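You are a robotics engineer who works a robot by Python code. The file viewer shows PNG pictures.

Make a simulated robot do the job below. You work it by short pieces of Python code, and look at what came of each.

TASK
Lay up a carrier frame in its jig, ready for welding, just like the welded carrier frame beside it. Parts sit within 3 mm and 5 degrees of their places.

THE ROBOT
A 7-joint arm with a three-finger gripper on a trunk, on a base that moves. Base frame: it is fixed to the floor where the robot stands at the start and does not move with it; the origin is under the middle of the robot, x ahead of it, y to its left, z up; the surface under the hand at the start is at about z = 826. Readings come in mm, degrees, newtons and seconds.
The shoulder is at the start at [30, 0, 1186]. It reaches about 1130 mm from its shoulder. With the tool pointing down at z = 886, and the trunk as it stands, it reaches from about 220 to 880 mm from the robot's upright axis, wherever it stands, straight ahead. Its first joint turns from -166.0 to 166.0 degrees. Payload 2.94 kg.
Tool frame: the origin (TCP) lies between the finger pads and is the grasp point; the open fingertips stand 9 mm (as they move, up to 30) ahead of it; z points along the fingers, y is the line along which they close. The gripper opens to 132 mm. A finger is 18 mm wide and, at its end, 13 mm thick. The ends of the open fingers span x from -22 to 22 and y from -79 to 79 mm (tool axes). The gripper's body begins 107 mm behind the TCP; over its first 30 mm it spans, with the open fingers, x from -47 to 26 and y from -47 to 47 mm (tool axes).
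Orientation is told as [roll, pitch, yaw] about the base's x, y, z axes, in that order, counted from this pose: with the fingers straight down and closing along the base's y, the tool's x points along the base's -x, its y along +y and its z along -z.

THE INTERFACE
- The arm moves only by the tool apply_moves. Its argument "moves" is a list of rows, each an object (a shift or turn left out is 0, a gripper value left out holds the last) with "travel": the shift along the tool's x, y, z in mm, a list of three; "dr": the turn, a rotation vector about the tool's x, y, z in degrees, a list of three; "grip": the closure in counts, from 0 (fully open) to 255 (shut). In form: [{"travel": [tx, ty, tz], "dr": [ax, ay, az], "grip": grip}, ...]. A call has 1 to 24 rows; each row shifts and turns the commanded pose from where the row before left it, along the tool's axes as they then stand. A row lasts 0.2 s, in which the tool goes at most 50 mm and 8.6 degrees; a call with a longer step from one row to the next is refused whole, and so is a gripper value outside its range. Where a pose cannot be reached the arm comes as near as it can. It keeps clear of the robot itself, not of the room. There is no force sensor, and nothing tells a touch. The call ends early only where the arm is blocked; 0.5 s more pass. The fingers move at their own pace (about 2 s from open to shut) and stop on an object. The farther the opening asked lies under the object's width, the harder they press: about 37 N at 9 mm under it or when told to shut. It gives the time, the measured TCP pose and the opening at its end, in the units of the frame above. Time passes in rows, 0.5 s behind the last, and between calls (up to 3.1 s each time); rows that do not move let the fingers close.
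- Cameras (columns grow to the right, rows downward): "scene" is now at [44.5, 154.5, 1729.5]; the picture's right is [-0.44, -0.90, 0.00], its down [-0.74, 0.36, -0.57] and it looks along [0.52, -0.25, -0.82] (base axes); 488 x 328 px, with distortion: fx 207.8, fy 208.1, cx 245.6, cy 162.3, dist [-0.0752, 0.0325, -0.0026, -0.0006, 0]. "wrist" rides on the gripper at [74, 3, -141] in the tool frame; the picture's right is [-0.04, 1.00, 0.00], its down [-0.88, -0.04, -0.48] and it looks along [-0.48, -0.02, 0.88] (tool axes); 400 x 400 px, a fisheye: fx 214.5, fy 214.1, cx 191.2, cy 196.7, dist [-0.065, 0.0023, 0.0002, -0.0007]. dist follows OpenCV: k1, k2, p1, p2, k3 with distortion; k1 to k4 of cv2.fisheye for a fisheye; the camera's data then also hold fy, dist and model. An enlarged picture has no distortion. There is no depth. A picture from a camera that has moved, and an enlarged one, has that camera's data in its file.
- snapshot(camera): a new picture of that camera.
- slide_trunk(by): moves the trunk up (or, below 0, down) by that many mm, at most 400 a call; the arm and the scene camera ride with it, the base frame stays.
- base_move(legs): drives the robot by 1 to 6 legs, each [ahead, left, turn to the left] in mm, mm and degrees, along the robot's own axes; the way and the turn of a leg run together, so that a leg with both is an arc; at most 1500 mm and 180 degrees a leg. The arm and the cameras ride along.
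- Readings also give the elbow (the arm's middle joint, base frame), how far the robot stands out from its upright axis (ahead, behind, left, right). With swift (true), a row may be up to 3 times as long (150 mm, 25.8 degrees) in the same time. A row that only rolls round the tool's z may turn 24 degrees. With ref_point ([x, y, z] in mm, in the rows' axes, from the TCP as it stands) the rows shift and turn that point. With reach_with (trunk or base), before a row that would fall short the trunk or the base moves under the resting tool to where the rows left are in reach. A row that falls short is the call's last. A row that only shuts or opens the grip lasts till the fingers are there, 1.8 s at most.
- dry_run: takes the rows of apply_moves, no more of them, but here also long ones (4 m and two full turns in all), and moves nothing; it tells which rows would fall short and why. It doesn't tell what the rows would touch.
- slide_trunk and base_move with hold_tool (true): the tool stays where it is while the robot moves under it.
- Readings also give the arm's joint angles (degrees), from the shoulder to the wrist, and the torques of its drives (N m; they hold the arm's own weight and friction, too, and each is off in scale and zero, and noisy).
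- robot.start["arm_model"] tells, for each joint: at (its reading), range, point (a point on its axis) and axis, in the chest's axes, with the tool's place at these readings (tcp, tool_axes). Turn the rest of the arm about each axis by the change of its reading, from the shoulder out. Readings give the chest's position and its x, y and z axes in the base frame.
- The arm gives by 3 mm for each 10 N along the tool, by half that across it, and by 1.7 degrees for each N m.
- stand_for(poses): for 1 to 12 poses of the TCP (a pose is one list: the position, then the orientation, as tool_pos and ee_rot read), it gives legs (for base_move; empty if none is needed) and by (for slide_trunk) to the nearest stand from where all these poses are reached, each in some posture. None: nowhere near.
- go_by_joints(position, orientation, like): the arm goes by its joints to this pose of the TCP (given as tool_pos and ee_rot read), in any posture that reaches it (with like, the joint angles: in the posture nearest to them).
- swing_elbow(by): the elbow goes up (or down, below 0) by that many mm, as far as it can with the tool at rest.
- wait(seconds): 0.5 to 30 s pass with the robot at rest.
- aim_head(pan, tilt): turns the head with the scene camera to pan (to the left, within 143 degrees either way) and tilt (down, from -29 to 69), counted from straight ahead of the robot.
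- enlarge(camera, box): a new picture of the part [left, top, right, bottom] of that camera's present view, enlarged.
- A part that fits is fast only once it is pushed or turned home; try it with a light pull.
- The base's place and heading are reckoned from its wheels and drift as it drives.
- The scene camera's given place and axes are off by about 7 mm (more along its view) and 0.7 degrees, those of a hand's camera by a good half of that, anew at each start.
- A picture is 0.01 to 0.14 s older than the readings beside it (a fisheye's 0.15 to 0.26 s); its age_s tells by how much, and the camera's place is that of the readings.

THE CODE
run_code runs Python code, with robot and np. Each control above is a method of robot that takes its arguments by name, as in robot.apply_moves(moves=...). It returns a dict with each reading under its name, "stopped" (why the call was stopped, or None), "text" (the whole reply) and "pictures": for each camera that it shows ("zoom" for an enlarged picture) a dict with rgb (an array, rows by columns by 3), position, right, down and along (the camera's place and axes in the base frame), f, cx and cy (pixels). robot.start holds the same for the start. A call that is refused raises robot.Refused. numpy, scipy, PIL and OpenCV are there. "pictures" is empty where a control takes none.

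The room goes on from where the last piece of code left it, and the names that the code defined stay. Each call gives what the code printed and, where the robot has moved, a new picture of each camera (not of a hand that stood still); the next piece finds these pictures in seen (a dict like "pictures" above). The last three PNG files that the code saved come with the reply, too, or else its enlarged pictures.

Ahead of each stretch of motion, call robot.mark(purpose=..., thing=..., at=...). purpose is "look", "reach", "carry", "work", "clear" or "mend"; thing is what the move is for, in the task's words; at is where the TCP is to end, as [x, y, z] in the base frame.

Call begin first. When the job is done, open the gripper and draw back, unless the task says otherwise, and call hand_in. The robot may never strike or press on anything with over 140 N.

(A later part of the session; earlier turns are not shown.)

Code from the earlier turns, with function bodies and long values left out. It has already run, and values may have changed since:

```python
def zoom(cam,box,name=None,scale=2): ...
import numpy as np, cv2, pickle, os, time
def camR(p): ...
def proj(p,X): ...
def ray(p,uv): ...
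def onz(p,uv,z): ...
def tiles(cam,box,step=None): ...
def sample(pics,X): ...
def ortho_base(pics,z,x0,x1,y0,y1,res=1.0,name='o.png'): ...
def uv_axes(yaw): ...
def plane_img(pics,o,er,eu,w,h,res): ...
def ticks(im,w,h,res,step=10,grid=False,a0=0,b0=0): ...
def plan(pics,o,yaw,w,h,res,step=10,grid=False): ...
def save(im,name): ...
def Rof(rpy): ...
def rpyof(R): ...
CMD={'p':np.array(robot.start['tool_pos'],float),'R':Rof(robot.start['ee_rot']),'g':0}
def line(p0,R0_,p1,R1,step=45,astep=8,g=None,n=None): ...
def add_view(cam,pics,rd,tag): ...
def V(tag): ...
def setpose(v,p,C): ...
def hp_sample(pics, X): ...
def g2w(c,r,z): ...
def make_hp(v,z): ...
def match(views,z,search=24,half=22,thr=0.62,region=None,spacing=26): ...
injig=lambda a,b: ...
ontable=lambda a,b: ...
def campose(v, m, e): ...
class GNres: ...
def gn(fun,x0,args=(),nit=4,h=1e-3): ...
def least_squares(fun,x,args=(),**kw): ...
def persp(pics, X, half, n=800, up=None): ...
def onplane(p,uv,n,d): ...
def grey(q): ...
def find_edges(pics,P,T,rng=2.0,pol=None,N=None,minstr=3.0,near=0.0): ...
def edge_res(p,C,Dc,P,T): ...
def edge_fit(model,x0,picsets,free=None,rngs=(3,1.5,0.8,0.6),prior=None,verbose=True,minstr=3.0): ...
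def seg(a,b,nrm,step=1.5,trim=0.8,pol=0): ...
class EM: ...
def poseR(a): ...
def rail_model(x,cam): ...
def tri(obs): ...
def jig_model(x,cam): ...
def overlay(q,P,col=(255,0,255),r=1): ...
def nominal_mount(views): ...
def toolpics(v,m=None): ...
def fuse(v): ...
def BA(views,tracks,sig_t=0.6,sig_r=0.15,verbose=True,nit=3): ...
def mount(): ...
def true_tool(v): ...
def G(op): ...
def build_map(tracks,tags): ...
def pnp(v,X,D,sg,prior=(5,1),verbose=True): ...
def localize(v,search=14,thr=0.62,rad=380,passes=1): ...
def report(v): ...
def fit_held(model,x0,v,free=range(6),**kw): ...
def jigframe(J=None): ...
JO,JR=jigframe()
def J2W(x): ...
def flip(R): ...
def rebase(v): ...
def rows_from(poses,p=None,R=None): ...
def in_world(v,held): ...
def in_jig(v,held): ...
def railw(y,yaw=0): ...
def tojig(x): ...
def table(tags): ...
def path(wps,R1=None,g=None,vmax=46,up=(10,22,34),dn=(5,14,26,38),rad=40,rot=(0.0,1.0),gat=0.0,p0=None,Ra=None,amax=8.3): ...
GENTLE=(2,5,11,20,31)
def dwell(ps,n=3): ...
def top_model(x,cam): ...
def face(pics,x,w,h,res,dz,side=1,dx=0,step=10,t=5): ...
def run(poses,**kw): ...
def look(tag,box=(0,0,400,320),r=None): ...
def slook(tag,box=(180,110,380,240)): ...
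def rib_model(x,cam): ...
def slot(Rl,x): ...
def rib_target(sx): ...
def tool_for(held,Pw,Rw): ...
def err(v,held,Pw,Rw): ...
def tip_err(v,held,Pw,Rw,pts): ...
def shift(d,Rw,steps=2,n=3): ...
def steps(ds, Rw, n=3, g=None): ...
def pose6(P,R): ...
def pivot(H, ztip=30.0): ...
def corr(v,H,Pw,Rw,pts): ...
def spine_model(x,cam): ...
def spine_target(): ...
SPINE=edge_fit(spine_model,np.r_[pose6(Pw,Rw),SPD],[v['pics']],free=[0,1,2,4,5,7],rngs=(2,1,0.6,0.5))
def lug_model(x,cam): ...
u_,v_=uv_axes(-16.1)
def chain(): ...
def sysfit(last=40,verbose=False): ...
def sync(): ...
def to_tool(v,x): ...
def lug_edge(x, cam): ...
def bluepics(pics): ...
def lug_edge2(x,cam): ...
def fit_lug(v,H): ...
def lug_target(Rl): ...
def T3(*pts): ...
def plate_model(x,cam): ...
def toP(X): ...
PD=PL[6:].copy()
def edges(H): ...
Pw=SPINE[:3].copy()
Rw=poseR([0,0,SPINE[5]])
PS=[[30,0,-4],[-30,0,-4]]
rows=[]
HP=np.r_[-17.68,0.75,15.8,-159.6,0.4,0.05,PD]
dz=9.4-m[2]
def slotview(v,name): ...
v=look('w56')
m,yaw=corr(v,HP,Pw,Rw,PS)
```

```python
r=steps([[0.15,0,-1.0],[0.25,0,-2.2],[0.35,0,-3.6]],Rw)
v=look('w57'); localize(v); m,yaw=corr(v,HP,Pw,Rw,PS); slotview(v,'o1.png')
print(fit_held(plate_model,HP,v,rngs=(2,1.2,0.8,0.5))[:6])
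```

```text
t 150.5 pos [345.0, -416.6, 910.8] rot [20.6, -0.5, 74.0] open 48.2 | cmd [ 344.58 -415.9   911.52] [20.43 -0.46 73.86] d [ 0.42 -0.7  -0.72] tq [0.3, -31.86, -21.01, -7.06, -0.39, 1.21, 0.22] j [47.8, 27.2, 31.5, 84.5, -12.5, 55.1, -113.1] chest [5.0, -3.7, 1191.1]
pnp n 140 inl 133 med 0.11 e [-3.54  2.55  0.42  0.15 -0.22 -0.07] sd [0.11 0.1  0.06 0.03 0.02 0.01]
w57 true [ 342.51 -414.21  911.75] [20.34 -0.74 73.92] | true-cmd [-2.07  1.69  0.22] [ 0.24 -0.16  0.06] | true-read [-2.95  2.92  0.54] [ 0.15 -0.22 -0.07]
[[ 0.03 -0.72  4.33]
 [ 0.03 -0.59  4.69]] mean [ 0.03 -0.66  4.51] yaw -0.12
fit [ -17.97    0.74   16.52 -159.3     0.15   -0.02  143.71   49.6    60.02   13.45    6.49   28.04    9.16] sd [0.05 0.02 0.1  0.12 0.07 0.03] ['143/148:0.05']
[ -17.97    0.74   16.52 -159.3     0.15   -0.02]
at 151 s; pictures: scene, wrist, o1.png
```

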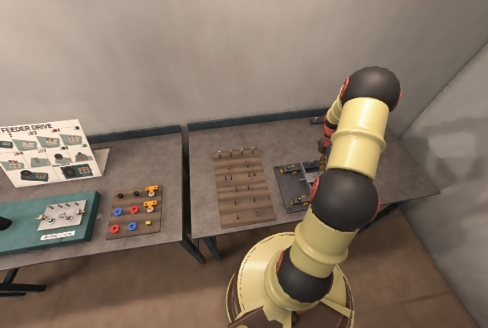

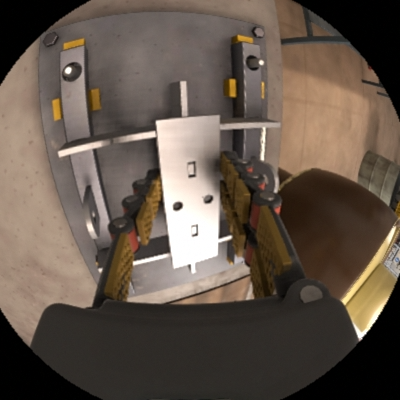

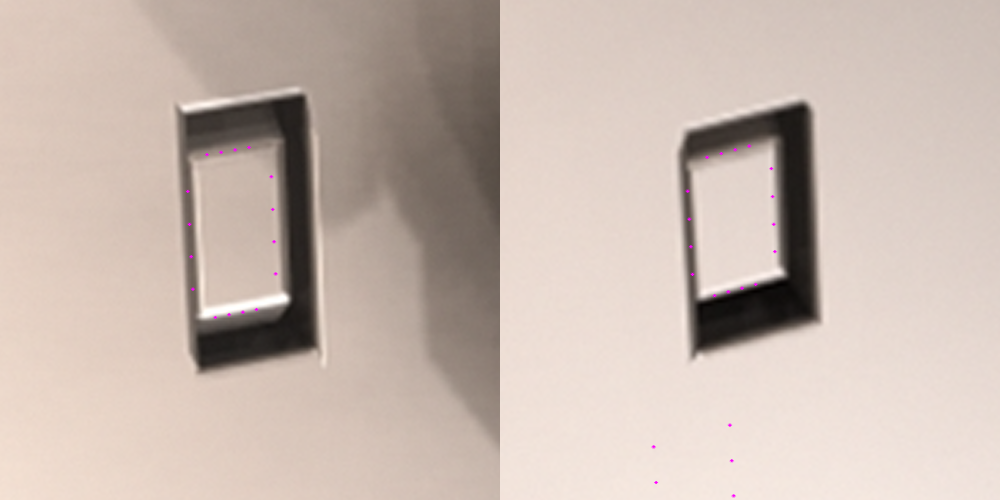

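```python
r=steps([[0,0.3,-2.3],[0,0.5,-4.6]],Rw,n=2)
robot.mark(purpose='clear',thing='top plate',at=[float(a) for a in CMD['p']-CMD['R'][:,2]*55])
r=steps([[0,0,0]],Rw,n=2,g=G(62))
v=look('w58'); localize(v)
PLATE=edge_fit(plate_model,np.r_[pose6(Pw,Rw),PD],[v['pics']],free=range(6),rngs=(2,1.2,0.8,0.5)); print(tojig(PLATE))
save(persp(v['pics'],Pw,85,800)['rgb'],'o1.png')
ims=[plan(V(t)['pics'],[680,-100,879],-16.1,240,50,0.22,10) for t in ['w50','w43','w38','w11']]
save(np.vstack(ims),'o2.png')
```

```text
t 151.4 pos [344.7, -416.1, 908.2] rot [20.7, -0.3, 73.8] open 48.2 | cmd [ 345.06 -416.04  906.92] [20.43 -0.46 73.86] d [-0.36 -0.06  1.28] tq [-0.43, -28.79, -20.71, -7.05, -0.06, 0.66, 0.0] j [47.7, 27.7, 31.6, 84.2, -12.7, 55.0, -112.7] chest [4.6, -3.2, 1191.2]
t 152.8 pos [345.7, -416.8, 905.1] rot [20.3, -0.3, 73.9] open 62.4 | cmd [ 345.06 -416.04  906.92] [20.43 -0.46 73.86] d [ 0.64 -0.76 -1.82] tq [0.05, -30.15, -19.94, -6.57, -0.2, 0.81, 0.23] j [47.7, 27.5, 31.7, 84.3, -12.6, 54.4, -112.7] chest [4.8, -3.6, 1191.1]
pnp n 138 inl 134 med 0.11 e [-3.97  2.5   2.14  0.12 -0.19 -0.09] sd [0.11 0.1  0.06 0.03 0.02 0.01]
w58 true [ 343.41 -414.17  907.3 ] [20.14 -0.49 73.87] | true-cmd [-1.65  1.87  0.38] [-0.05 -0.28  0.01] | true-read [-3.39  2.81  2.22] [ 0.12 -0.19 -0.09]
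fit [ 341.83 -395.07  893.3     0.34    0.11 -106.04  143.71   49.6    60.02   13.45    6.49   28.04    9.16] sd [0.02 0.05 0.09 0.12 0.06 0.04] ['148/148:0.05']
(array([ 0.56,  0.99, 59.29]), array([   0.34,    0.11, -179.88]))
at 153 s; pictures: scene, wrist, o1.png, o2.png
```

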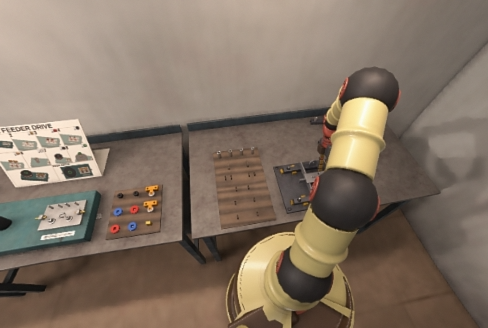

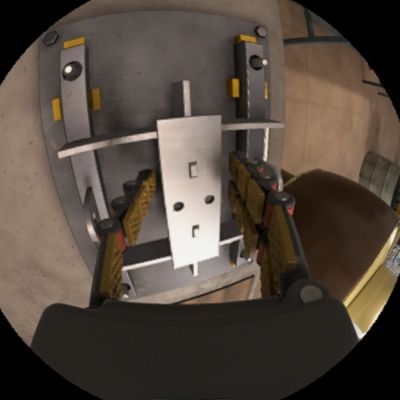

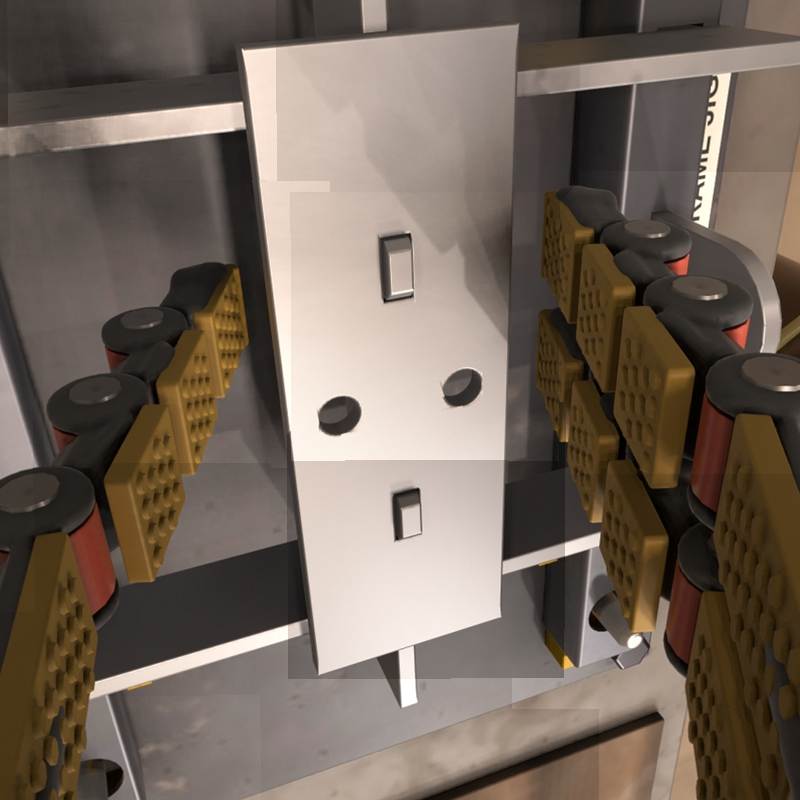

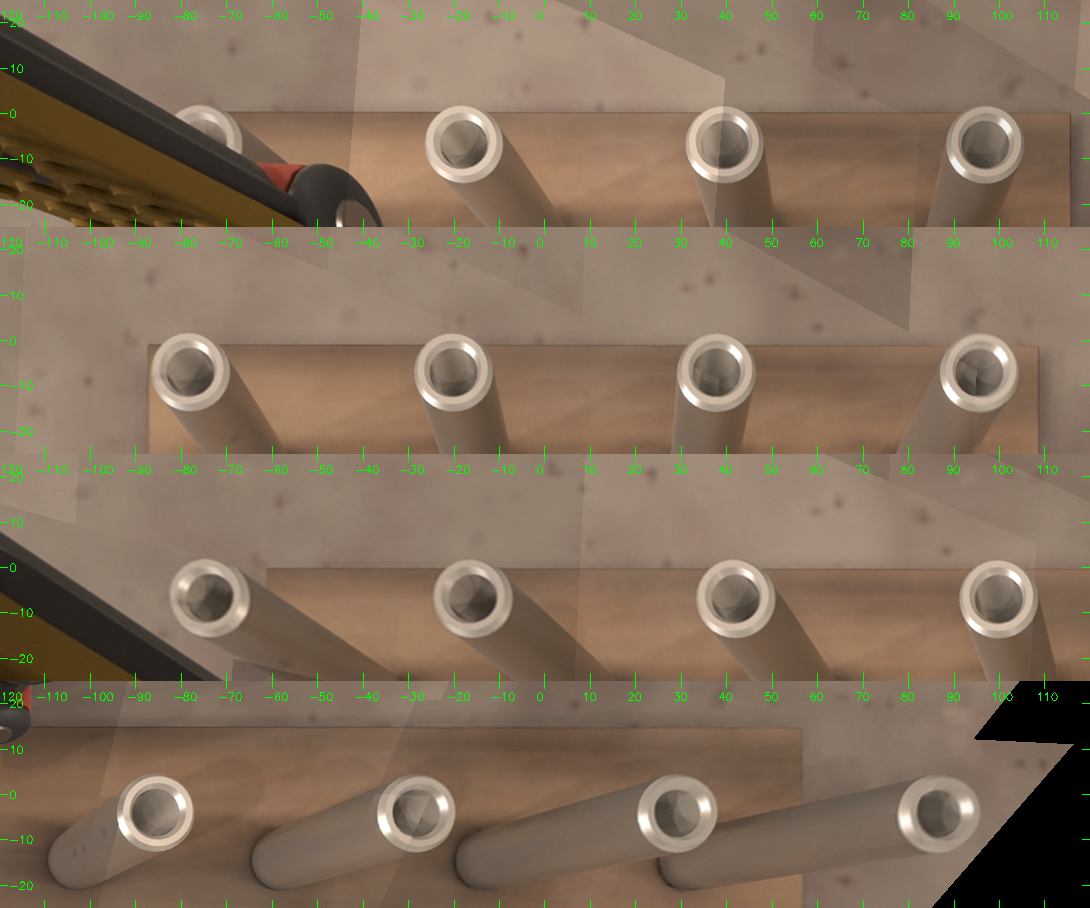

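```python
def bush_model(x,cam,L=30):
    ro,rt,ri=x[6:9]; m=EM(); R=poseR(x[3:6]); c=R.T@(cam-x[:3]); az=np.arctan2(c[1],c[0]); d=np.hypot(c[0],c[1]); azd=np.degrees(az)
    # far half of the top rim (silhouette), the bore's near lip, the two flanks
    el=np.arctan2(c[2],d)
    m.circ((0,0,-0.8),ro,n=21,a0=azd+100,a1=azd+260)
    m.circ((0,0,-0.8),ri,n=15,a0=azd-70,a1=azd+70,pol=1)
    h=np.arccos(min(1,ro/max(d,ro+0.1)))
    for s in(-1,1):
        n=np.array([np.cos(az+s*h),np.sin(az+s*h),0]); m.line(n*ro+[0,0,-3],n*ro+[0,0,-L],n,12,trim=0,val=d>35)
    return m.out(x[:3],R)
BUSH=[]
for a in(-76,-16,44,104):
    c=np.array([680,-100,873.8])-(a-0.5)*v_-4*u_
    vs=['w43','w38','w11','w33','w25']+(['w50'] if a>-50 else [])
    BUSH.append(edge_fit(bush_model,np.r_[c,0,0,0,9,8,5.4],[V(t)['pics'] for t in vs],free=[0,1,2,6,8],rngs=(2.5,1.5,1,0.6)))
qs=[]
for t,i in [('w11',0),('w12',0),('w33',3),('w50',3)]:
    q=persp(V(t)['pics'],BUSH[i][:3]-[0,0,20],32,560,up=[0,0,1]); overlay(q,bush_model(BUSH[i],V(t)['p'])[0]); 
    a=np.radians(np.arange(0,360,10)); overlay(q,np.stack([BUSH[i][0]+9*np.cos(a),BUSH[i][1]+9*np.sin(a),0*a+829],1),(0,255,0)); qs.append(q['rgb'][:,130:430])
save(np.hstack(qs),'o1.png')
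```

```text
fit [698.7  -22.66 872.78   0.     0.     0.     8.06   8.     2.88] sd [0.07 0.04 0.07 0.03 0.06] ['45/60:0.08', '35/60:0.13', '16/60:0.27', '40/60:0.16', '40/60:0.14']
fit [681.01 -80.37 873.33   0.     0.     0.     8.45   8.     2.56] sd [0.06 0.03 0.07 0.03 0.06] ['29/60:0.15', '52/60:0.18', '16/60:0.30', '30/60:0.22', '29/60:0.23', '46/60:0.10']
fit [ 663.54 -140.14  872.03    0.      0.      0.     10.96    8.      4.85] sd [0.08 0.07 0.11 0.07 0.11] ['15/60:0.26', '27/60:0.15', '6/60:0.11', '14/60:0.26', '13/60:0.33', '16/60:0.26']
fit [ 649.09 -198.04  870.66    0.      0.      0.      9.92    8.      4.86] sd [0.1  0.07 0.12 0.08 0.1 ] ['18/60:0.23', '16/60:0.24', '16/60:0.08', '15/60:0.30', '14/60:0.34', '13/60:0.16']
at 153 s; pictures: o1.png
```

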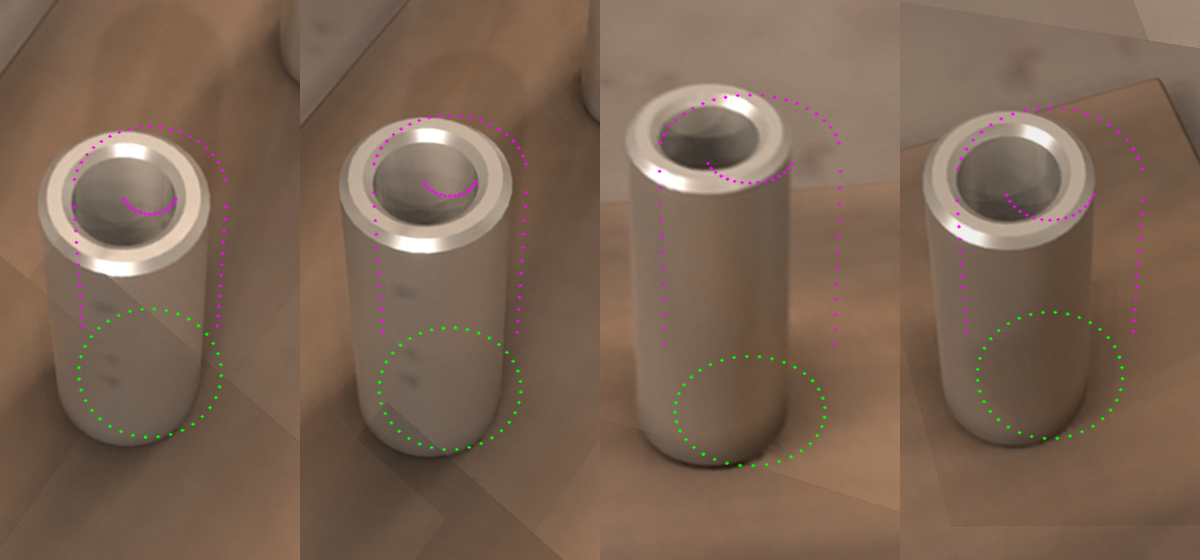

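```python
def pl_pt(t,col,row,k):
    X=np.array([680,-100,879.])-v_*((col-545)*0.22)+u_*(-(row-k*227-113.5)*0.22); return V(t)['p'],X
def tri2(ls):
    A=np.zeros((3,3)); b=np.zeros(3)
    for p,X in ls:
        d=(X-p)/np.linalg.norm(X-p); M=np.eye(3)-np.outer(d,d); A+=M; b+=M@p
    return np.linalg.solve(A,b)
c0=[tri2([pl_pt('w43',190,372,1),pl_pt('w38',209,598,2),pl_pt('w11',155,813,3)]),tri2([pl_pt('w50',464,144,0),pl_pt('w43',454,372,1),pl_pt('w38',473,598,2),pl_pt('w11',416,813,3)]),
    tri2([pl_pt('w50',725,144,0),pl_pt('w43',716,372,1),pl_pt('w38',736,598,2),pl_pt('w11',677,813,3)]),tri2([pl_pt('w50',985,144,0),pl_pt('w43',979,372,1),pl_pt('w38',999,598,2),pl_pt('w11',938,813,3)])]
print(np.array(c0)); BUSH=[]
for i,c in enumerate(c0):
    vs=['w43','w38','w11','w33','w25']+(['w50'] if i else [])
    BUSH.append(edge_fit(bush_model,np.r_[c+[0,0,0.8],0,0,0,9,8,5.4],[V(t)['pics'] for t in vs],free=[0,1,2,6,8],rngs=(0.8,0.6,0.5)))
qs=[]
for t,i in [('w11',0),('w12',0),('w33',3),('w50',3)]:
    q=persp(V(t)['pics'],BUSH[i][:3]-[0,0,20],32,560,up=[0,0,1]); overlay(q,bush_model(BUSH[i],V(t)['p'])[0]); 
    a=np.radians(np.arange(0,360,10)); overlay(q,np.stack([BUSH[i][0]+9*np.cos(a),BUSH[i][1]+9*np.sin(a),0*a+830],1),(0,255,0)); qs.append(q['rgb'][:,130:430])
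save(np.hstack(qs),'o1.png')
```

```text
[[ 701.08  -20.82  871.8 ]
 [ 684.36  -78.71  871.79]
 [ 667.67 -136.37  871.87]
 [ 650.99 -193.97  871.97]]
fit [701.08 -21.08 872.79   0.     0.     0.     8.9    8.     5.57] sd [0.03 0.02 0.05 0.02 0.04] ['56/60:0.08', '55/60:0.13', '50/60:0.11', '52/60:0.09', '49/60:0.13']
fit [684.3  -78.67 872.61   0.     0.     0.     8.96   8.     5.51] sd [0.02 0.02 0.04 0.02 0.03] ['56/60:0.10', '56/60:0.11', '52/60:0.05', '57/60:0.17', '52/60:0.19', '57/60:0.03']
fit [ 667.46 -136.32  872.8     0.      0.      0.      8.94    8.      5.51] sd [0.03 0.01 0.04 0.02 0.03] ['56/60:0.10', '57/60:0.07', '53/60:0.10', '59/60:0.13', '54/60:0.16', '56/60:0.07']
fit [ 650.75 -193.87  872.79    0.      0.      0.      8.94    8.      5.49] sd [0.03 0.02 0.05 0.02 0.04] ['45/60:0.06', '58/60:0.05', '59/60:0.15', '54/60:0.14', '51/60:0.17', '52/60:0.08']
at 153 s; pictures: o1.png
```

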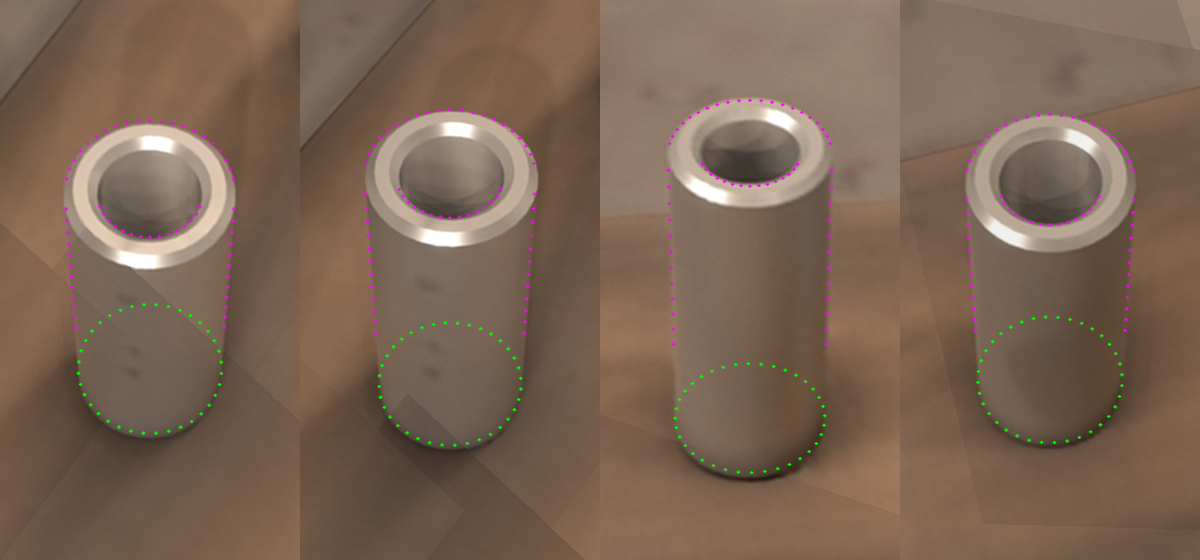

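```python
sync()
Rg=Rof([0,0,73.8]); i=3
tgt=BUSH[i][:3]+[0,0,13.5]-np.array([-0.96,0.28,0])*0.47
robot.mark(purpose='reach',thing='first bush',at=[float(a) for a in tgt])
ps=path([CMD['p']-CMD['R'][:,2]*66,tgt+[0,0,68],tgt+[0,0,29]],Rg,g=G(40),gat=0.2,rad=[26,32],rot=(0.14,0.88),up=(8,18,30),dn=(4,10,20,34)); print(len(ps))
r=run(dwell(ps))
v=look('w59'); localize(v)
x=edge_fit(bush_model,BUSH[i],[v['pics']],free=[0,1],rngs=(1.2,0.8,0.5))
q=persp(v['pics'],x[:3]-[0,0,10],45,600); overlay(q,bush_model(x,v['p'])[0]); save(q['rgb'],'o1.png')
s=slook('s59'); save(persp(s['pics'],[450,-560,850],330,1100,up=[0,0,1])['rgb'],'o2.png')
```

```text
15
t 156.5 pos [651.2, -194.2, 915.0] rot [0.0, 0.0, 74.0] open 39.7 | cmd [ 651.2  -194.    915.29] [ 0.   0.  73.8] d [-0.   -0.2  -0.29] tq [0.0, -33.53, -22.03, -8.26, 0.12, -0.04, 0.13] j [17.5, 30.9, 29.6, 75.9, 0.1, 43.4, -91.6] chest [6.8, -1.7, 1192.2]
pnp n 201 inl 192 med 0.13 e [-1.67  0.09  0.66  0.07 -0.14 -0.03] sd [0.07 0.1  0.04 0.02 0.01 0.01]
w59 true [ 650.52 -193.78  915.36] [-0.08 -0.13 74.03] | true-cmd [-0.68  0.22  0.08] [ 0.11 -0.12  0.23] | true-read [-1.3   0.25  0.8 ] [ 0.07 -0.14 -0.03]
fit [ 650.9  -194.59  872.79    0.      0.      0.      8.94    8.      5.49] sd [0.03 0.04] ['49/60:0.08']
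pnp n 411 inl 409 med 0.18 e [-0.59  0.05  0.14 -0.   -0.02 -0.  ] sd [0.24 0.33 0.3  0.02 0.02 0.01]
at 157 s; pictures: scene, wrist, o1.png, o2.png
```

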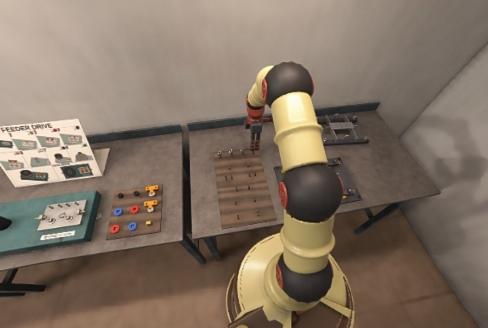

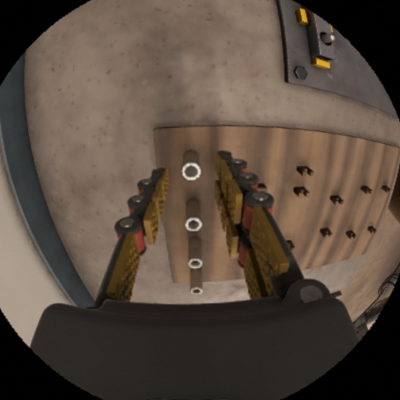

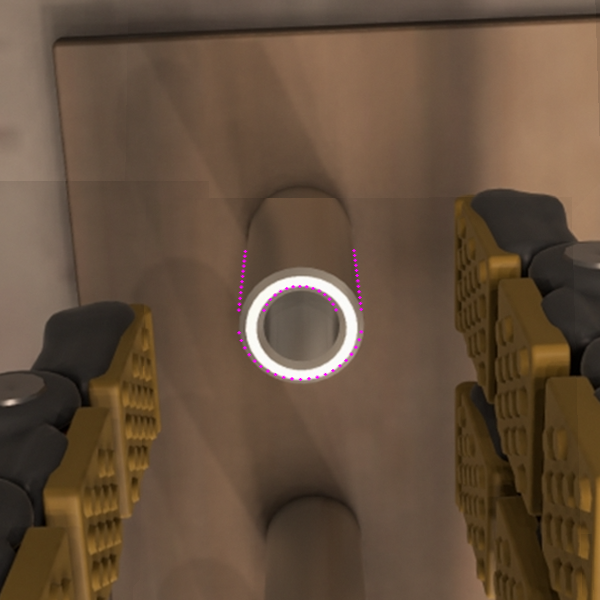

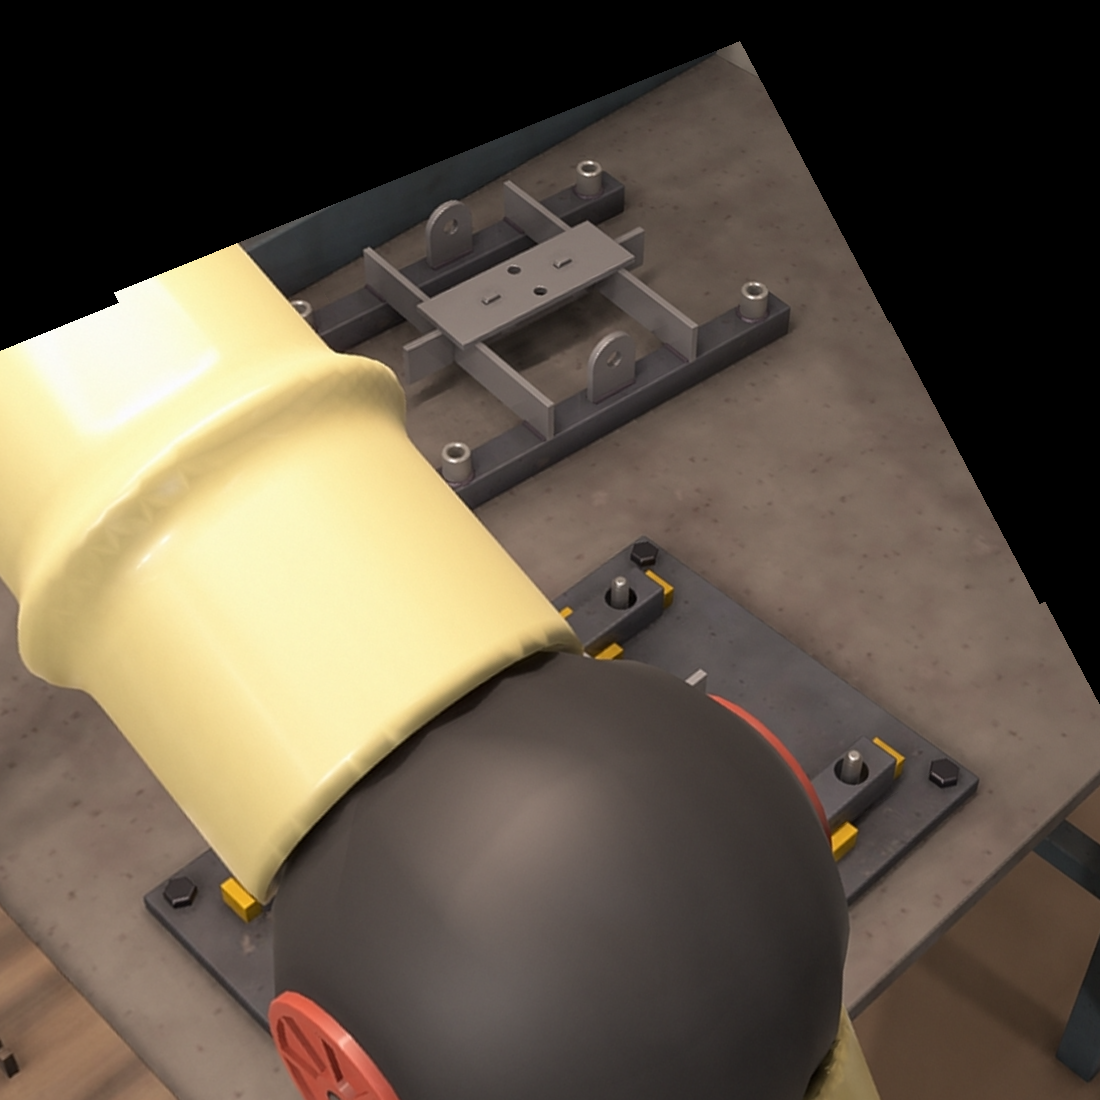

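```python
tgt=tgt+np.array([0.4,0,0])
r=run(path([tgt],Rg,up=(10,),dn=(5,10),vmax=14)+[(tgt,Rg,255)]*3)
v=look('w60'); localize(v)
def bush_held(x,cam):
    m=EM(); R=poseR(x[3:6]); c=R.T@(cam-x[:3]); az=np.arctan2(c[1],c[0]); azd=np.degrees(az); d=np.hypot(c[0],c[1])
    m.circ((0,0,0),x[6],n=32); m.circ((0,0,0),x[7],n=32)
    h=np.arccos(9/d)
    for s in(-1,1):
        n=np.array([np.cos(az+s*h),np.sin(az+s*h),0]); m.line(n*9+[0,0,-20],n*9+[0,0,-43],n,14,trim=0)
    m.circ((0,0,-44),9,n=21,a0=azd-70,a1=azd+70)
    return m.out(x[:3],R)
HU=to_tool(v,np.r_[BUSH[i][:3]+[0,0,0.2],0,0,73.9+180,8,6.5]); print(HU); HU[:2]=[0,0.45]; HU[3:6]=[180,0,0]
def show_bush(v,H,name):
    tp=toolpics(v); q=persp(tp,H[:3]+[0,0,15],26,700); q0=q['rgb'].copy(); overlay(q,bush_held(H,tp[0]['position'])[0]); save(np.hstack([q0[:,100:600],q['rgb'][:,100:600]]),name)
show_bush(v,HU,'o1.png')
```

```text
t 159.1 pos [651.0, -193.9, 886.6] rot [0.0, 0.0, 74.0] open 16.9 | cmd [ 651.6  -194.    886.29] [ 0.   0.  73.8] d [-0.6   0.1   0.31] tq [0.07, -33.79, -21.84, -7.57, 0.04, 0.32, 0.15] j [17.4, 33.1, 30.5, 75.1, 0.1, 41.1, -91.5] chest [7.1, -1.8, 1192.2]
pnp n 168 inl 161 med 0.1 e [-1.71  0.93  0.14  0.08 -0.11 -0.03] sd [0.07 0.09 0.04 0.02 0.02 0.01]
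w60 true [ 650.39 -193.2   886.56] [-0.02 -0.14 74.03] | true-cmd [-1.21  0.8   0.27] [ 0.13 -0.06  0.23] | true-read [-1.39  1.11  0.28] [ 0.08 -0.11 -0.03]
[  0.58  -0.53  13.57 179.98   0.14   0.13   8.     6.5 ]
at 159 s; pictures: scene, wrist, o1.png
```

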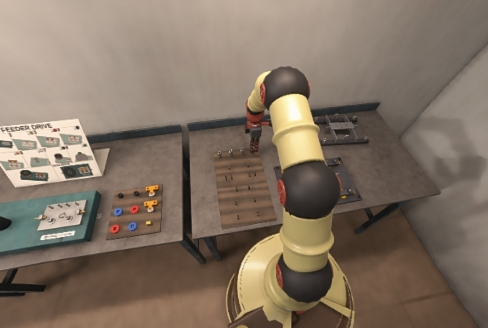

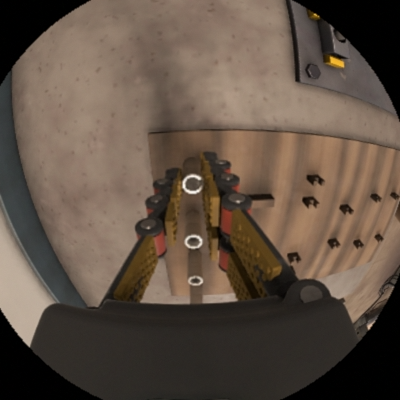

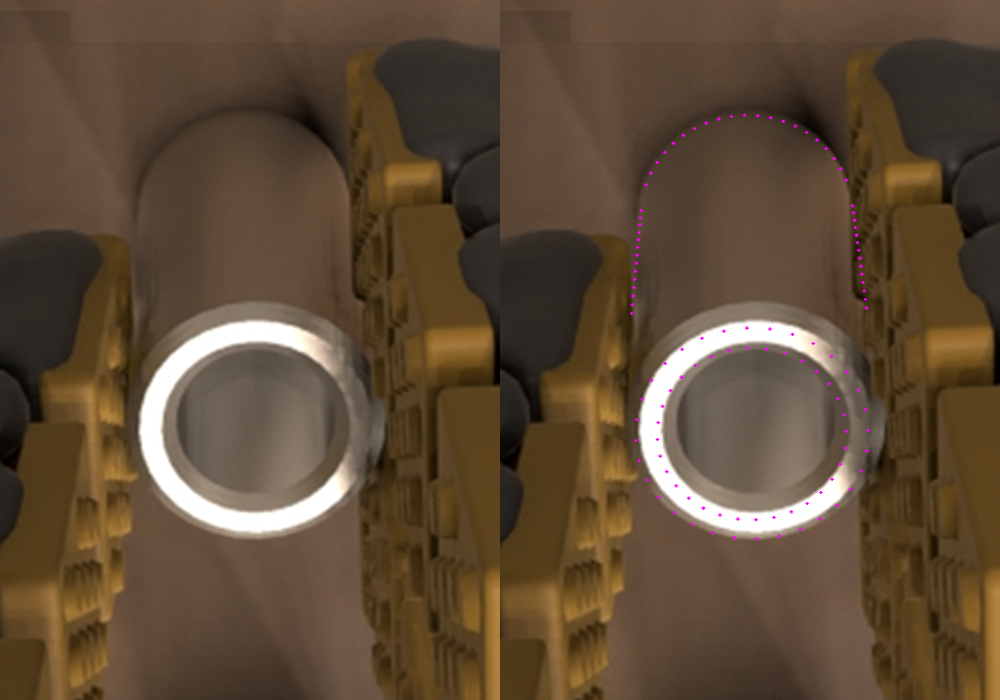

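```python
def fit_bush(v,H):
    return edge_fit(bush_held,H,[bluepics(toolpics(v))],free=[0,1,3,4],rngs=(0.8,0.6,0.5),prior=[1,1,1,1.5,1.5,1,1,1],minstr=1.0)
HU[:2]=[0.5,0.75]; HU[3]=180.6; HU=fit_bush(v,HU)
def bush_target(sx,sy):
    return J2W([sx*125.05,sy*87.42,45]),flip(JR)
BT=[[1,0,-45],[-1,0,-45]]
def bush_err(v,H,Pw,Rw):
    e=tip_err(v,H,Pw,Rw,[[0,0,-45],[0,0,0]]); print('bottom',e[0],'top',e[1]); return e[0]
def bush_bottom(H): return H[:3]+poseR(H[3:6])@[0,0,-45]
def carry_bush(sx,sy,H,name,zc,pre=(0.9,-0.6,0)):
    Pw,Rw=bush_target(sx,sy); Rt=Rof([0,0,73.8]); Pt=Pw-[0,0,45]-Rt@bush_bottom(H)
    robot.mark(purpose='carry',thing=name,at=[float(a) for a in Pt])
    hov=Pt+np.array(pre)+[0,0,44]; a=CMD['p'].copy(); a[2]=zc; b=hov.copy(); b[2]=zc
    ps=path([a,b,hov],Rt,rad=[32,min(26,(zc-hov[2])*0.75)],up=GENTLE,dn=(4,10,20,34)); print(len(ps))
    run(dwell(ps)); return Pw,Rw
Pw,Rw=carry_bush(-1,-1,HU,'first bush',968)
v=look('w61'); localize(v); HU=fit_bush(v,HU); m=bush_err(v,HU,Pw,Rw); show_bush(v,HU,'o1.png')
```

```text
fit [  0.49   0.75  13.57 180.57  -0.21   0.     8.     6.5 ] sd [0.02 0.02 0.05 0.07] ['110/113:0.06']
18
t 163.4 pos [395.3, -540.0, 935.7] rot [0.1, 0.0, 74.0] open 16.9 | cmd [ 393.05 -540.7   936.58] [ 0.   0.  73.8] d [ 2.25  0.7  -0.88] tq [0.12, -32.97, -22.45, -8.73, 0.09, 0.03, 0.12] j [56.1, 29.8, 28.8, 75.8, -0.1, 45.5, -130.0] chest [3.1, -4.1, 1190.6]
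pnp n 199 inl 173 med 0.14 e [-3.78  0.47  0.75  0.07 -0.22 -0.05] sd [0.08 0.11 0.04 0.02 0.01 0.01]
w61 true [ 392.27 -539.6   936.54] [-0.01 -0.17 74.01] | true-cmd [-0.79  1.1  -0.04] [ 0.16 -0.06  0.21] | true-read [-3.18  0.63  0.92] [ 0.07 -0.22 -0.05]
fit [  0.51   0.77  13.57 180.85   0.32   0.     8.     6.5 ] sd [0.02 0.02 0.06 0.09] ['112/113:0.06']
bottom [-0.24  0.19 43.96] top [-0.37 -0.49 43.96]
at 163 s; pictures: scene, wrist, o1.png
```

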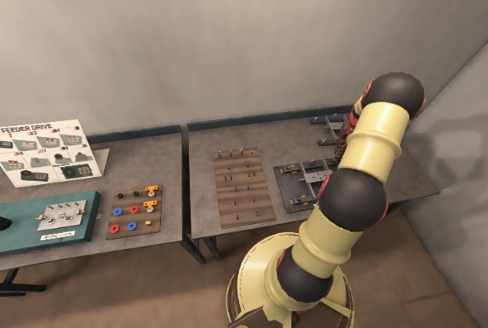

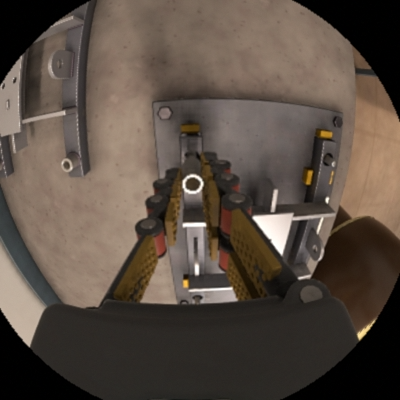

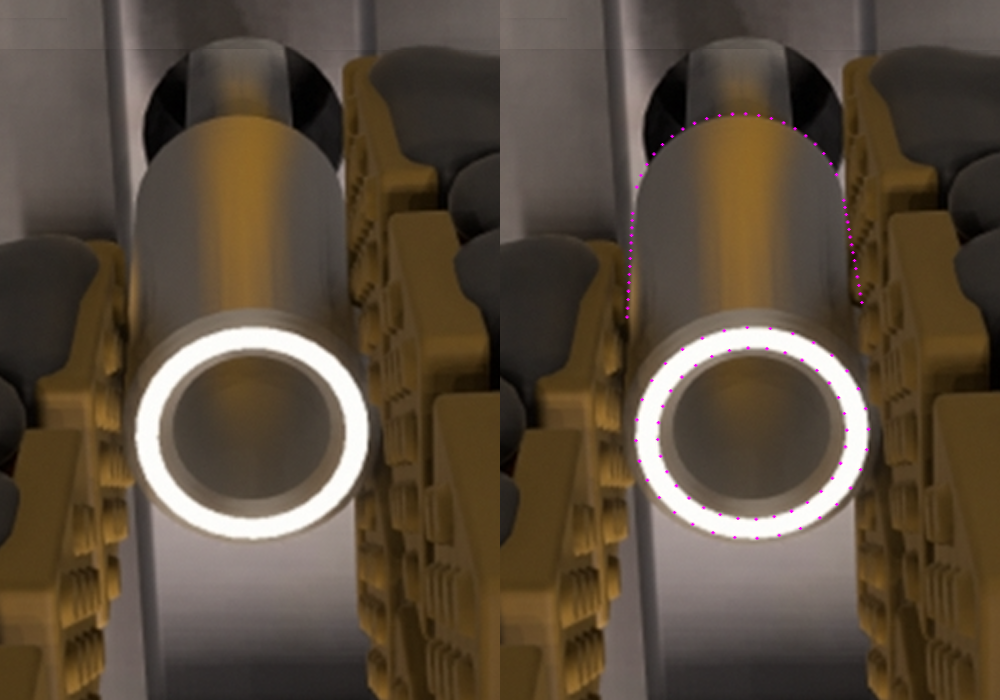

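```python
def bush_down1(m):
    c=-m[:2]+np.array([0.3,0.3]); dz=20-m[2]
    steps([[c[0]*f,c[1]*f,dz*h] for f,h in((0.7,0.15),(1,0.33),(1,0.55),(1,0.75),(1,0.88),(1,1))],Rw,n=2)
bush_down1(m)
v=look('w62',(30,0,370,320)); localize(v); HU=fit_bush(v,HU); m=bush_err(v,HU,Pw,Rw); show_bush(v,HU,'o1.png')
```

```text
t 165.1 pos [394.5, -543.4, 911.8] rot [0.0, -0.1, 74.1] open 16.9 | cmd [ 393.01 -541.26  912.61] [ 0.   0.  73.8] d [ 1.49 -2.14 -0.81] tq [1.73, -33.14, -22.2, -8.59, -0.41, 0.1, 0.15] j [56.3, 31.5, 29.6, 75.2, 0.2, 43.6, -130.5] chest [3.4, -4.0, 1190.6]
pnp n 151 inl 133 med 0.13 e [-4.13  3.22  1.35  0.06 -0.18 -0.08] sd [0.09 0.13 0.06 0.03 0.02 0.01]
w62 true [ 391.69 -539.88  912.84] [-0.12 -0.27 74.01] | true-cmd [-1.33  1.37  0.23] [ 0.22 -0.19  0.21] | true-read [-3.59  3.33  1.49] [ 0.06 -0.18 -0.08]
fit [  0.48   0.78  13.57 181.09  -0.22   0.     8.     6.5 ] sd [0.02 0.02 0.06 0.08] ['108/113:0.06']
bottom [-0.36 -0.01 20.27] top [ 0.02 -0.96 20.26]
at 165 s; pictures: scene, wrist, o1.png
```

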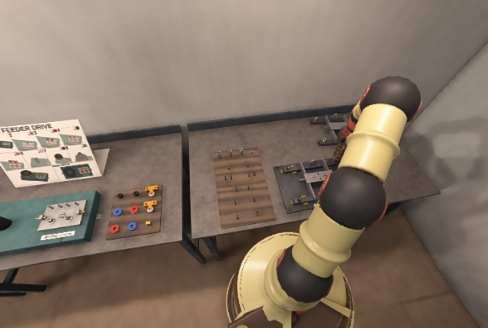

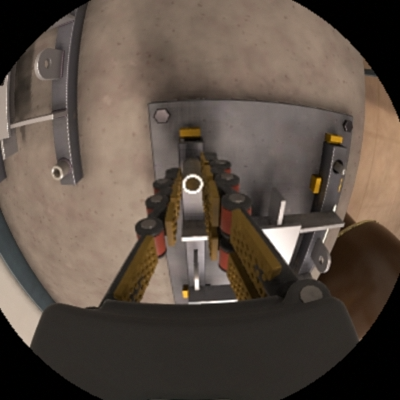

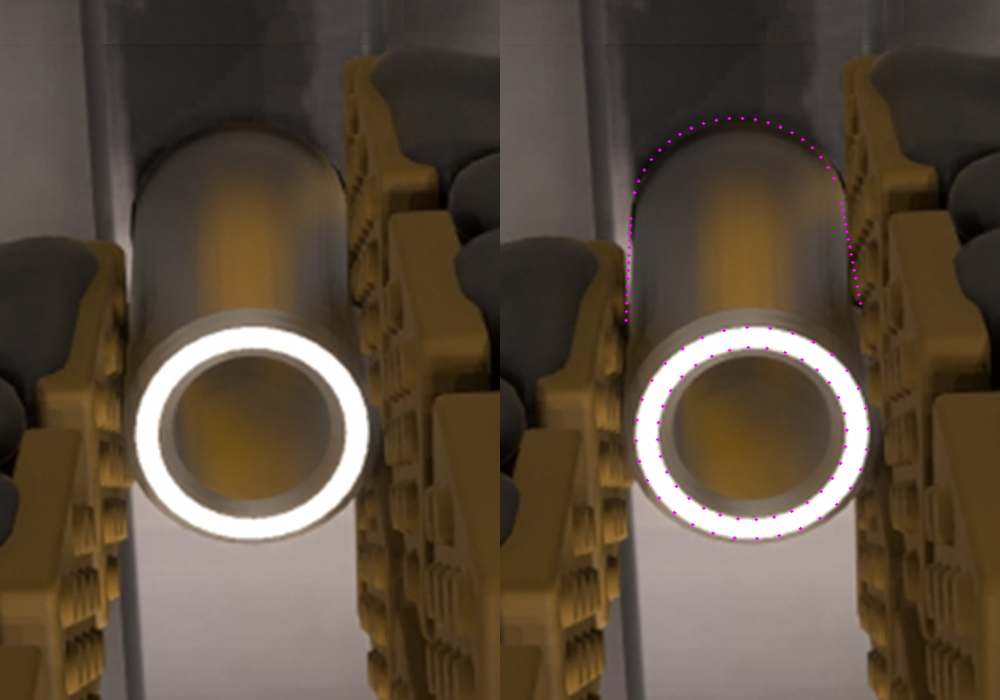

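```python
def bush_down2(m,cx,cy,name,tag):
    global v
    dz=-0.4-m[2]
    steps([[cx*f,cy*f,dz*h] for f,h in((0.6,0.25),(1,0.55),(1,0.8),(1,0.92),(1,1))],Rw,n=2)
    robot.mark(purpose='clear',thing=name,at=[float(a) for a in CMD['p']+[0,0,55]])
    steps([[0,0,0]],Rw,n=2,g=G(40))
    v=look(tag); localize(v)
    def ring(x,cam):
        m=EM(); m.circ((0,0,0),8,n=32); m.circ((0,0,0),6.5,n=32); return m.out(x[:3],poseR(x[3:6]))
    x=edge_fit(ring,np.r_[Pw,0,0,0],[v['pics']],free=[0,1],rngs=(0.7,0.6,0.5)); print('top, if at nominal height',JR.T@(x[:3]-JO))
    q=persp(v['pics'],Pw-[0,0,8],24,600); overlay(q,ring(np.r_[Pw,0,0,0],None)[0]); save(q['rgb'],'o1.png')
bush_down2(m,-0.2,0.7,'first bush','w63')
```

```text
t 166.6 pos [393.9, -542.9, 891.3] rot [0.3, 0.1, 74.1] open 16.9 | cmd [ 393.74 -541.26  891.94] [ 0.   0.  73.8] d [ 0.16 -1.64 -0.64] tq [-1.04, -33.36, -22.59, -8.93, 0.07, -0.15, 0.22] j [56.1, 33.2, 30.1, 74.5, -0.2, 42.1, -129.9] chest [2.9, -4.2, 1190.6]
t 168.0 pos [394.5, -541.8, 890.1] rot [-0.2, 0.0, 74.0] open 39.9 | cmd [ 393.74 -541.26  891.94] [ 0.   0.  73.8] d [ 0.76 -0.54 -1.84] tq [-0.04, -34.09, -21.95, -8.12, 0.02, 0.05, 0.14] j [56.2, 33.1, 30.3, 74.7, 0.1, 41.6, -130.3] chest [3.1, -4.3, 1190.6]
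pnp n 156 inl 145 med 0.11 e [-3.95  2.    1.4   0.06 -0.19 -0.06] sd [0.07 0.1  0.04 0.02 0.01 0.01]
w63 true [ 392.44 -540.26  891.3 ] [-0.31 -0.11 74.01] | true-cmd [-1.3   1.   -0.64] [ 0.02 -0.33  0.21] | true-read [-3.42  2.12  1.54] [ 0.06 -0.19 -0.06]
fit [ 391.79 -540.26  879.01    0.      0.      0.  ] sd [0.02 0.02] ['64/64:0.06']
top, if at nominal height [-124.98  -87.42   45.  ]
at 168 s; pictures: scene, wrist, o1.png
```

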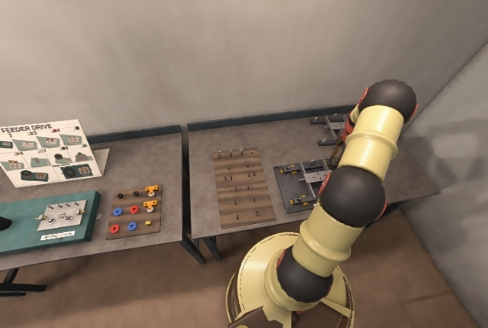

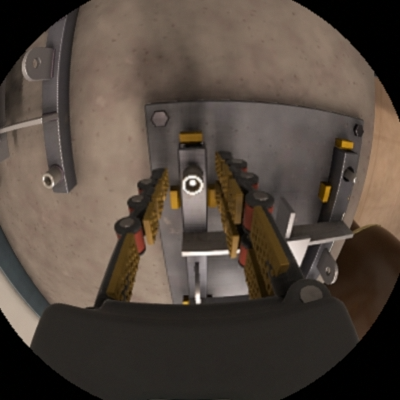

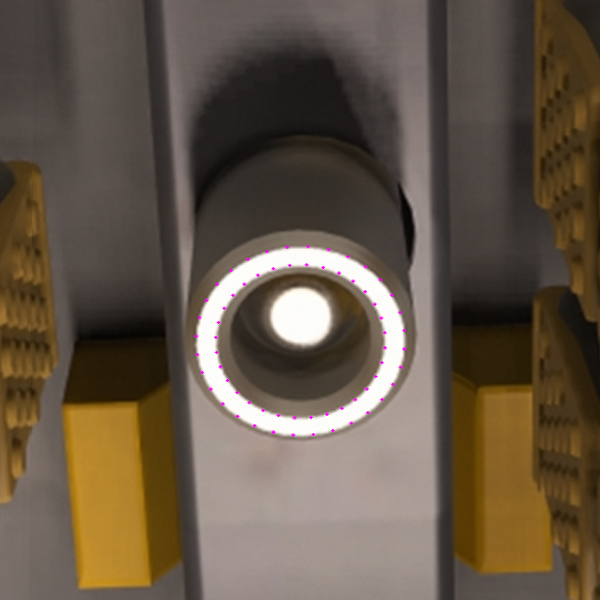

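```python
def fetch_bush(i,name,t1,t2,zc=958):
    global v,HU
    sync(); Rg=Rof([0,0,73.8])
    tgt=BUSH[i][:3]+[0,0,13.5]-np.array([-0.96,0.28,0])*0.47+np.array([0.8,-0.5,0])
    robot.mark(purpose='reach',thing=name,at=[float(a) for a in tgt])
    a=CMD['p'].copy(); a[2]=zc; b=tgt.copy(); b[2]=zc-4
    run(dwell(path([a,b,tgt+[0,0,29]],Rg,rad=[30,30],dn=(4,10,20,34)),2))
    v=look(t1,(30,0,400,320)); localize(v); d=true_tool(v)[0]-CMD['p']
    if np.abs(d).max()>3.5: print('off',d); return False
    tgt=tgt-np.array([0.8,-0.5,0])-np.array([0.6*d[0]-0.5,0.35*d[1]+0.2,0])
    r=run(path([tgt],Rg,up=(10,),dn=(5,10),vmax=14)+[(tgt,Rg,255)]*3)
    v=look(t2,(30,0,400,320)); localize(v)
    HU=to_tool(v,np.r_[BUSH[i][:3]+[0,0,0.2],0,0,73.9+180,8,6.5]); print(HU); HU[:2]=[0.5,0.7]; HU[3:6]=[180.5,0,0]
    HU=fit_bush(v,HU); show_bush(v,HU,'o1.png'); return True
fetch_bush(2,'second bush','w64','w65')
```

```text
t 172.5 pos [671.1, -137.7, 914.7] rot [-0.1, -0.1, 74.0] open 39.9 | cmd [ 668.71 -136.95  915.3 ] [-0.   0.  73.8] d [ 2.39 -0.75 -0.6 ] tq [0.17, -32.81, -22.03, -8.39, 0.15, 0.21, 0.16] j [12.2, 31.3, 29.6, 75.1, 0.2, 43.7, -86.4] chest [6.9, 0.2, 1191.7]
pnp n 165 inl 154 med 0.13 e [-3.23  1.5   0.59  0.05 -0.11 -0.09] sd [0.07 0.07 0.04 0.01 0.01 0.01]
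w64 true [ 669.02 -135.59  914.79] [-0.15 -0.22 73.95] | true-cmd [ 0.3   1.36 -0.52] [ 0.17 -0.21  0.15] | true-read [-2.85  1.6   0.7 ] [ 0.05 -0.11 -0.09]
t 175.3 pos [668.3, -137.8, 884.3] rot [0.1, -0.1, 74.0] open 17.3 | cmd [ 668.23 -137.13  886.3 ] [ 0.   0.  73.8] d [ 0.07 -0.67 -2.  ] tq [0.21, -33.81, -22.34, -8.09, 0.09, 0.1, 0.16] j [12.3, 33.5, 30.6, 74.3, 0.2, 41.4, -86.5] chest [7.0, 0.1, 1191.7]
pnp n 136 inl 126 med 0.12 e [-1.86  0.2   1.34  0.07 -0.24 -0.09] sd [0.08 0.07 0.04 0.02 0.02 0.01]
w65 true [ 668.78 -137.76  885.71] [-0.1  -0.21 73.95] | true-cmd [ 0.55 -0.63 -0.59] [ 0.17 -0.15  0.15] | true-read [-1.17  0.35  1.52] [ 0.07 -0.24 -0.09]
[ -0.97   1.68  12.71 179.9    0.21   0.05   8.     6.5 ]
fit [  0.73   0.57  12.71 180.83   0.32   0.     8.     6.5 ] sd [0.03 0.04 0.09 0.22] ['92/113:0.17']
at 175 s; pictures: scene, wrist, o1.png
```

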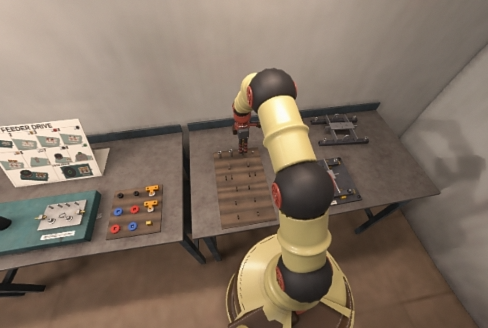

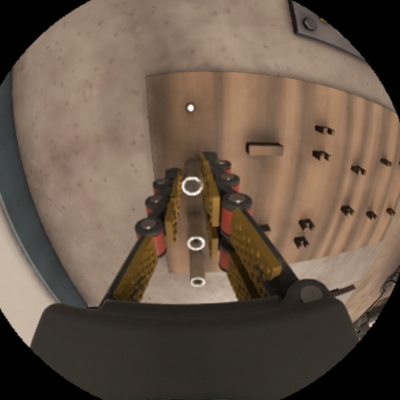

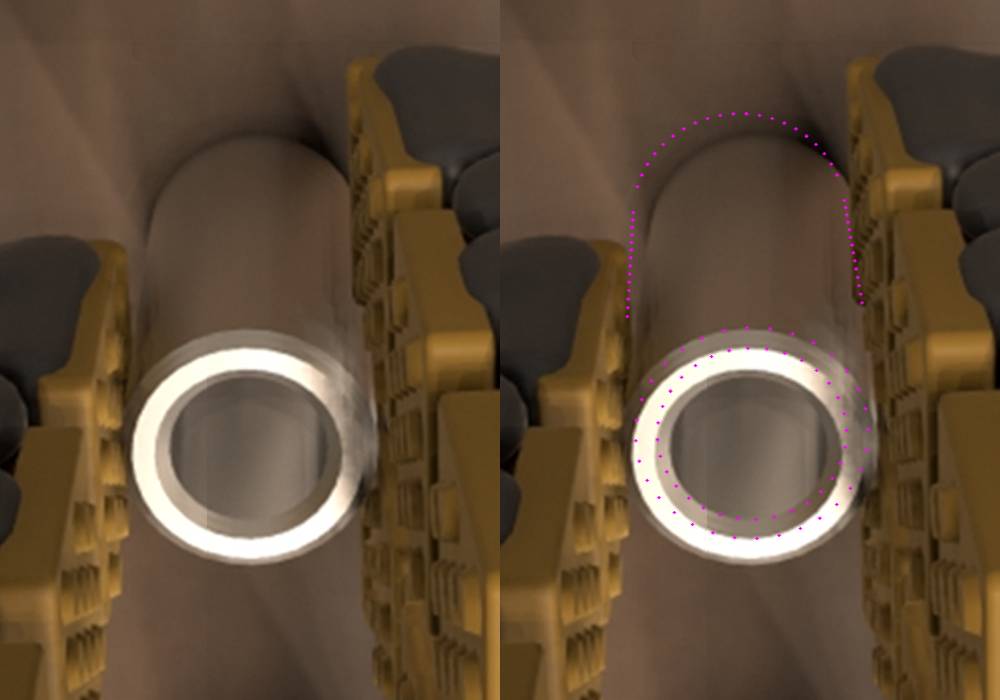

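```python
def fit_bush2(v,H):
    best=None; tp=bluepics(toolpics(v))
    def ring(x,cam):
        m=EM(); m.circ((0,0,0),8,n=32,pol=-1); m.circ((0,0,0),6.5,n=32,pol=1); return m.out(x[:3],poseR(x[3:6]))
    H=edge_fit(ring,H,[tp],free=[0,1],rngs=(2.2,1.5,0.8,0.5),verbose=False,minstr=6)
    return edge_fit(bush_held,H,[tp],free=[0,1,3,4],rngs=(1.0,0.7,0.5),prior=[0.3,0.3,1,1.5,1.5,1,1,1],minstr=1.0)
HU[:2]=[-0.9,0.3]; HU[3:5]=[178.8,0]; HU=fit_bush2(v,HU); show_bush(v,HU,'o2.png')
Pw,Rw=carry_bush(-1,1,HU,'second bush',977,pre=(0.6,-0.9,0))
v=look('w66'); localize(v); HU=fit_bush2(v,HU); m=bush_err(v,HU,Pw,Rw); show_bush(v,HU,'o1.png')
```

```text
fit [ -0.82   0.22  12.71 178.51  -0.48   0.     8.     6.5 ] sd [0.02 0.02 0.06 0.06] ['108/113:0.05']
21
t 181.0 pos [225.6, -495.1, 933.1] rot [0.1, -0.1, 74.0] open 17.3 | cmd [ 225.45 -494.1   935.71] [ 0.   0.  73.8] d [ 0.15 -1.   -2.61] tq [-0.86, -26.14, -20.05, -7.67, -0.09, 0.08, 0.15] j [68.6, 14.7, 36.3, 93.5, 0.1, 35.4, -142.6] chest [2.7, -4.2, 1191.6]
pnp n 147 inl 131 med 0.11 e [-3.69  1.37  0.81  0.15 -0.2  -0.03] sd [0.1  0.11 0.1  0.02 0.02 0.01]
w66 true [ 223.43 -494.05  933.94] [-0.05 -0.31 73.97] | true-cmd [-2.02  0.05 -1.77] [ 0.29 -0.14  0.17] | true-read [-3.18  1.72  1.06] [ 0.15 -0.2  -0.03]
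fit [ -0.76   0.25  12.71 178.77  -0.12   0.     8.     6.5 ] sd [0.02 0.02 0.05 0.07] ['112/113:0.07']
bottom [ 1.25 -0.9  42.23] top [ 1.58  0.02 42.22]
at 181 s; pictures: scene, wrist, o2.png, o1.png
```

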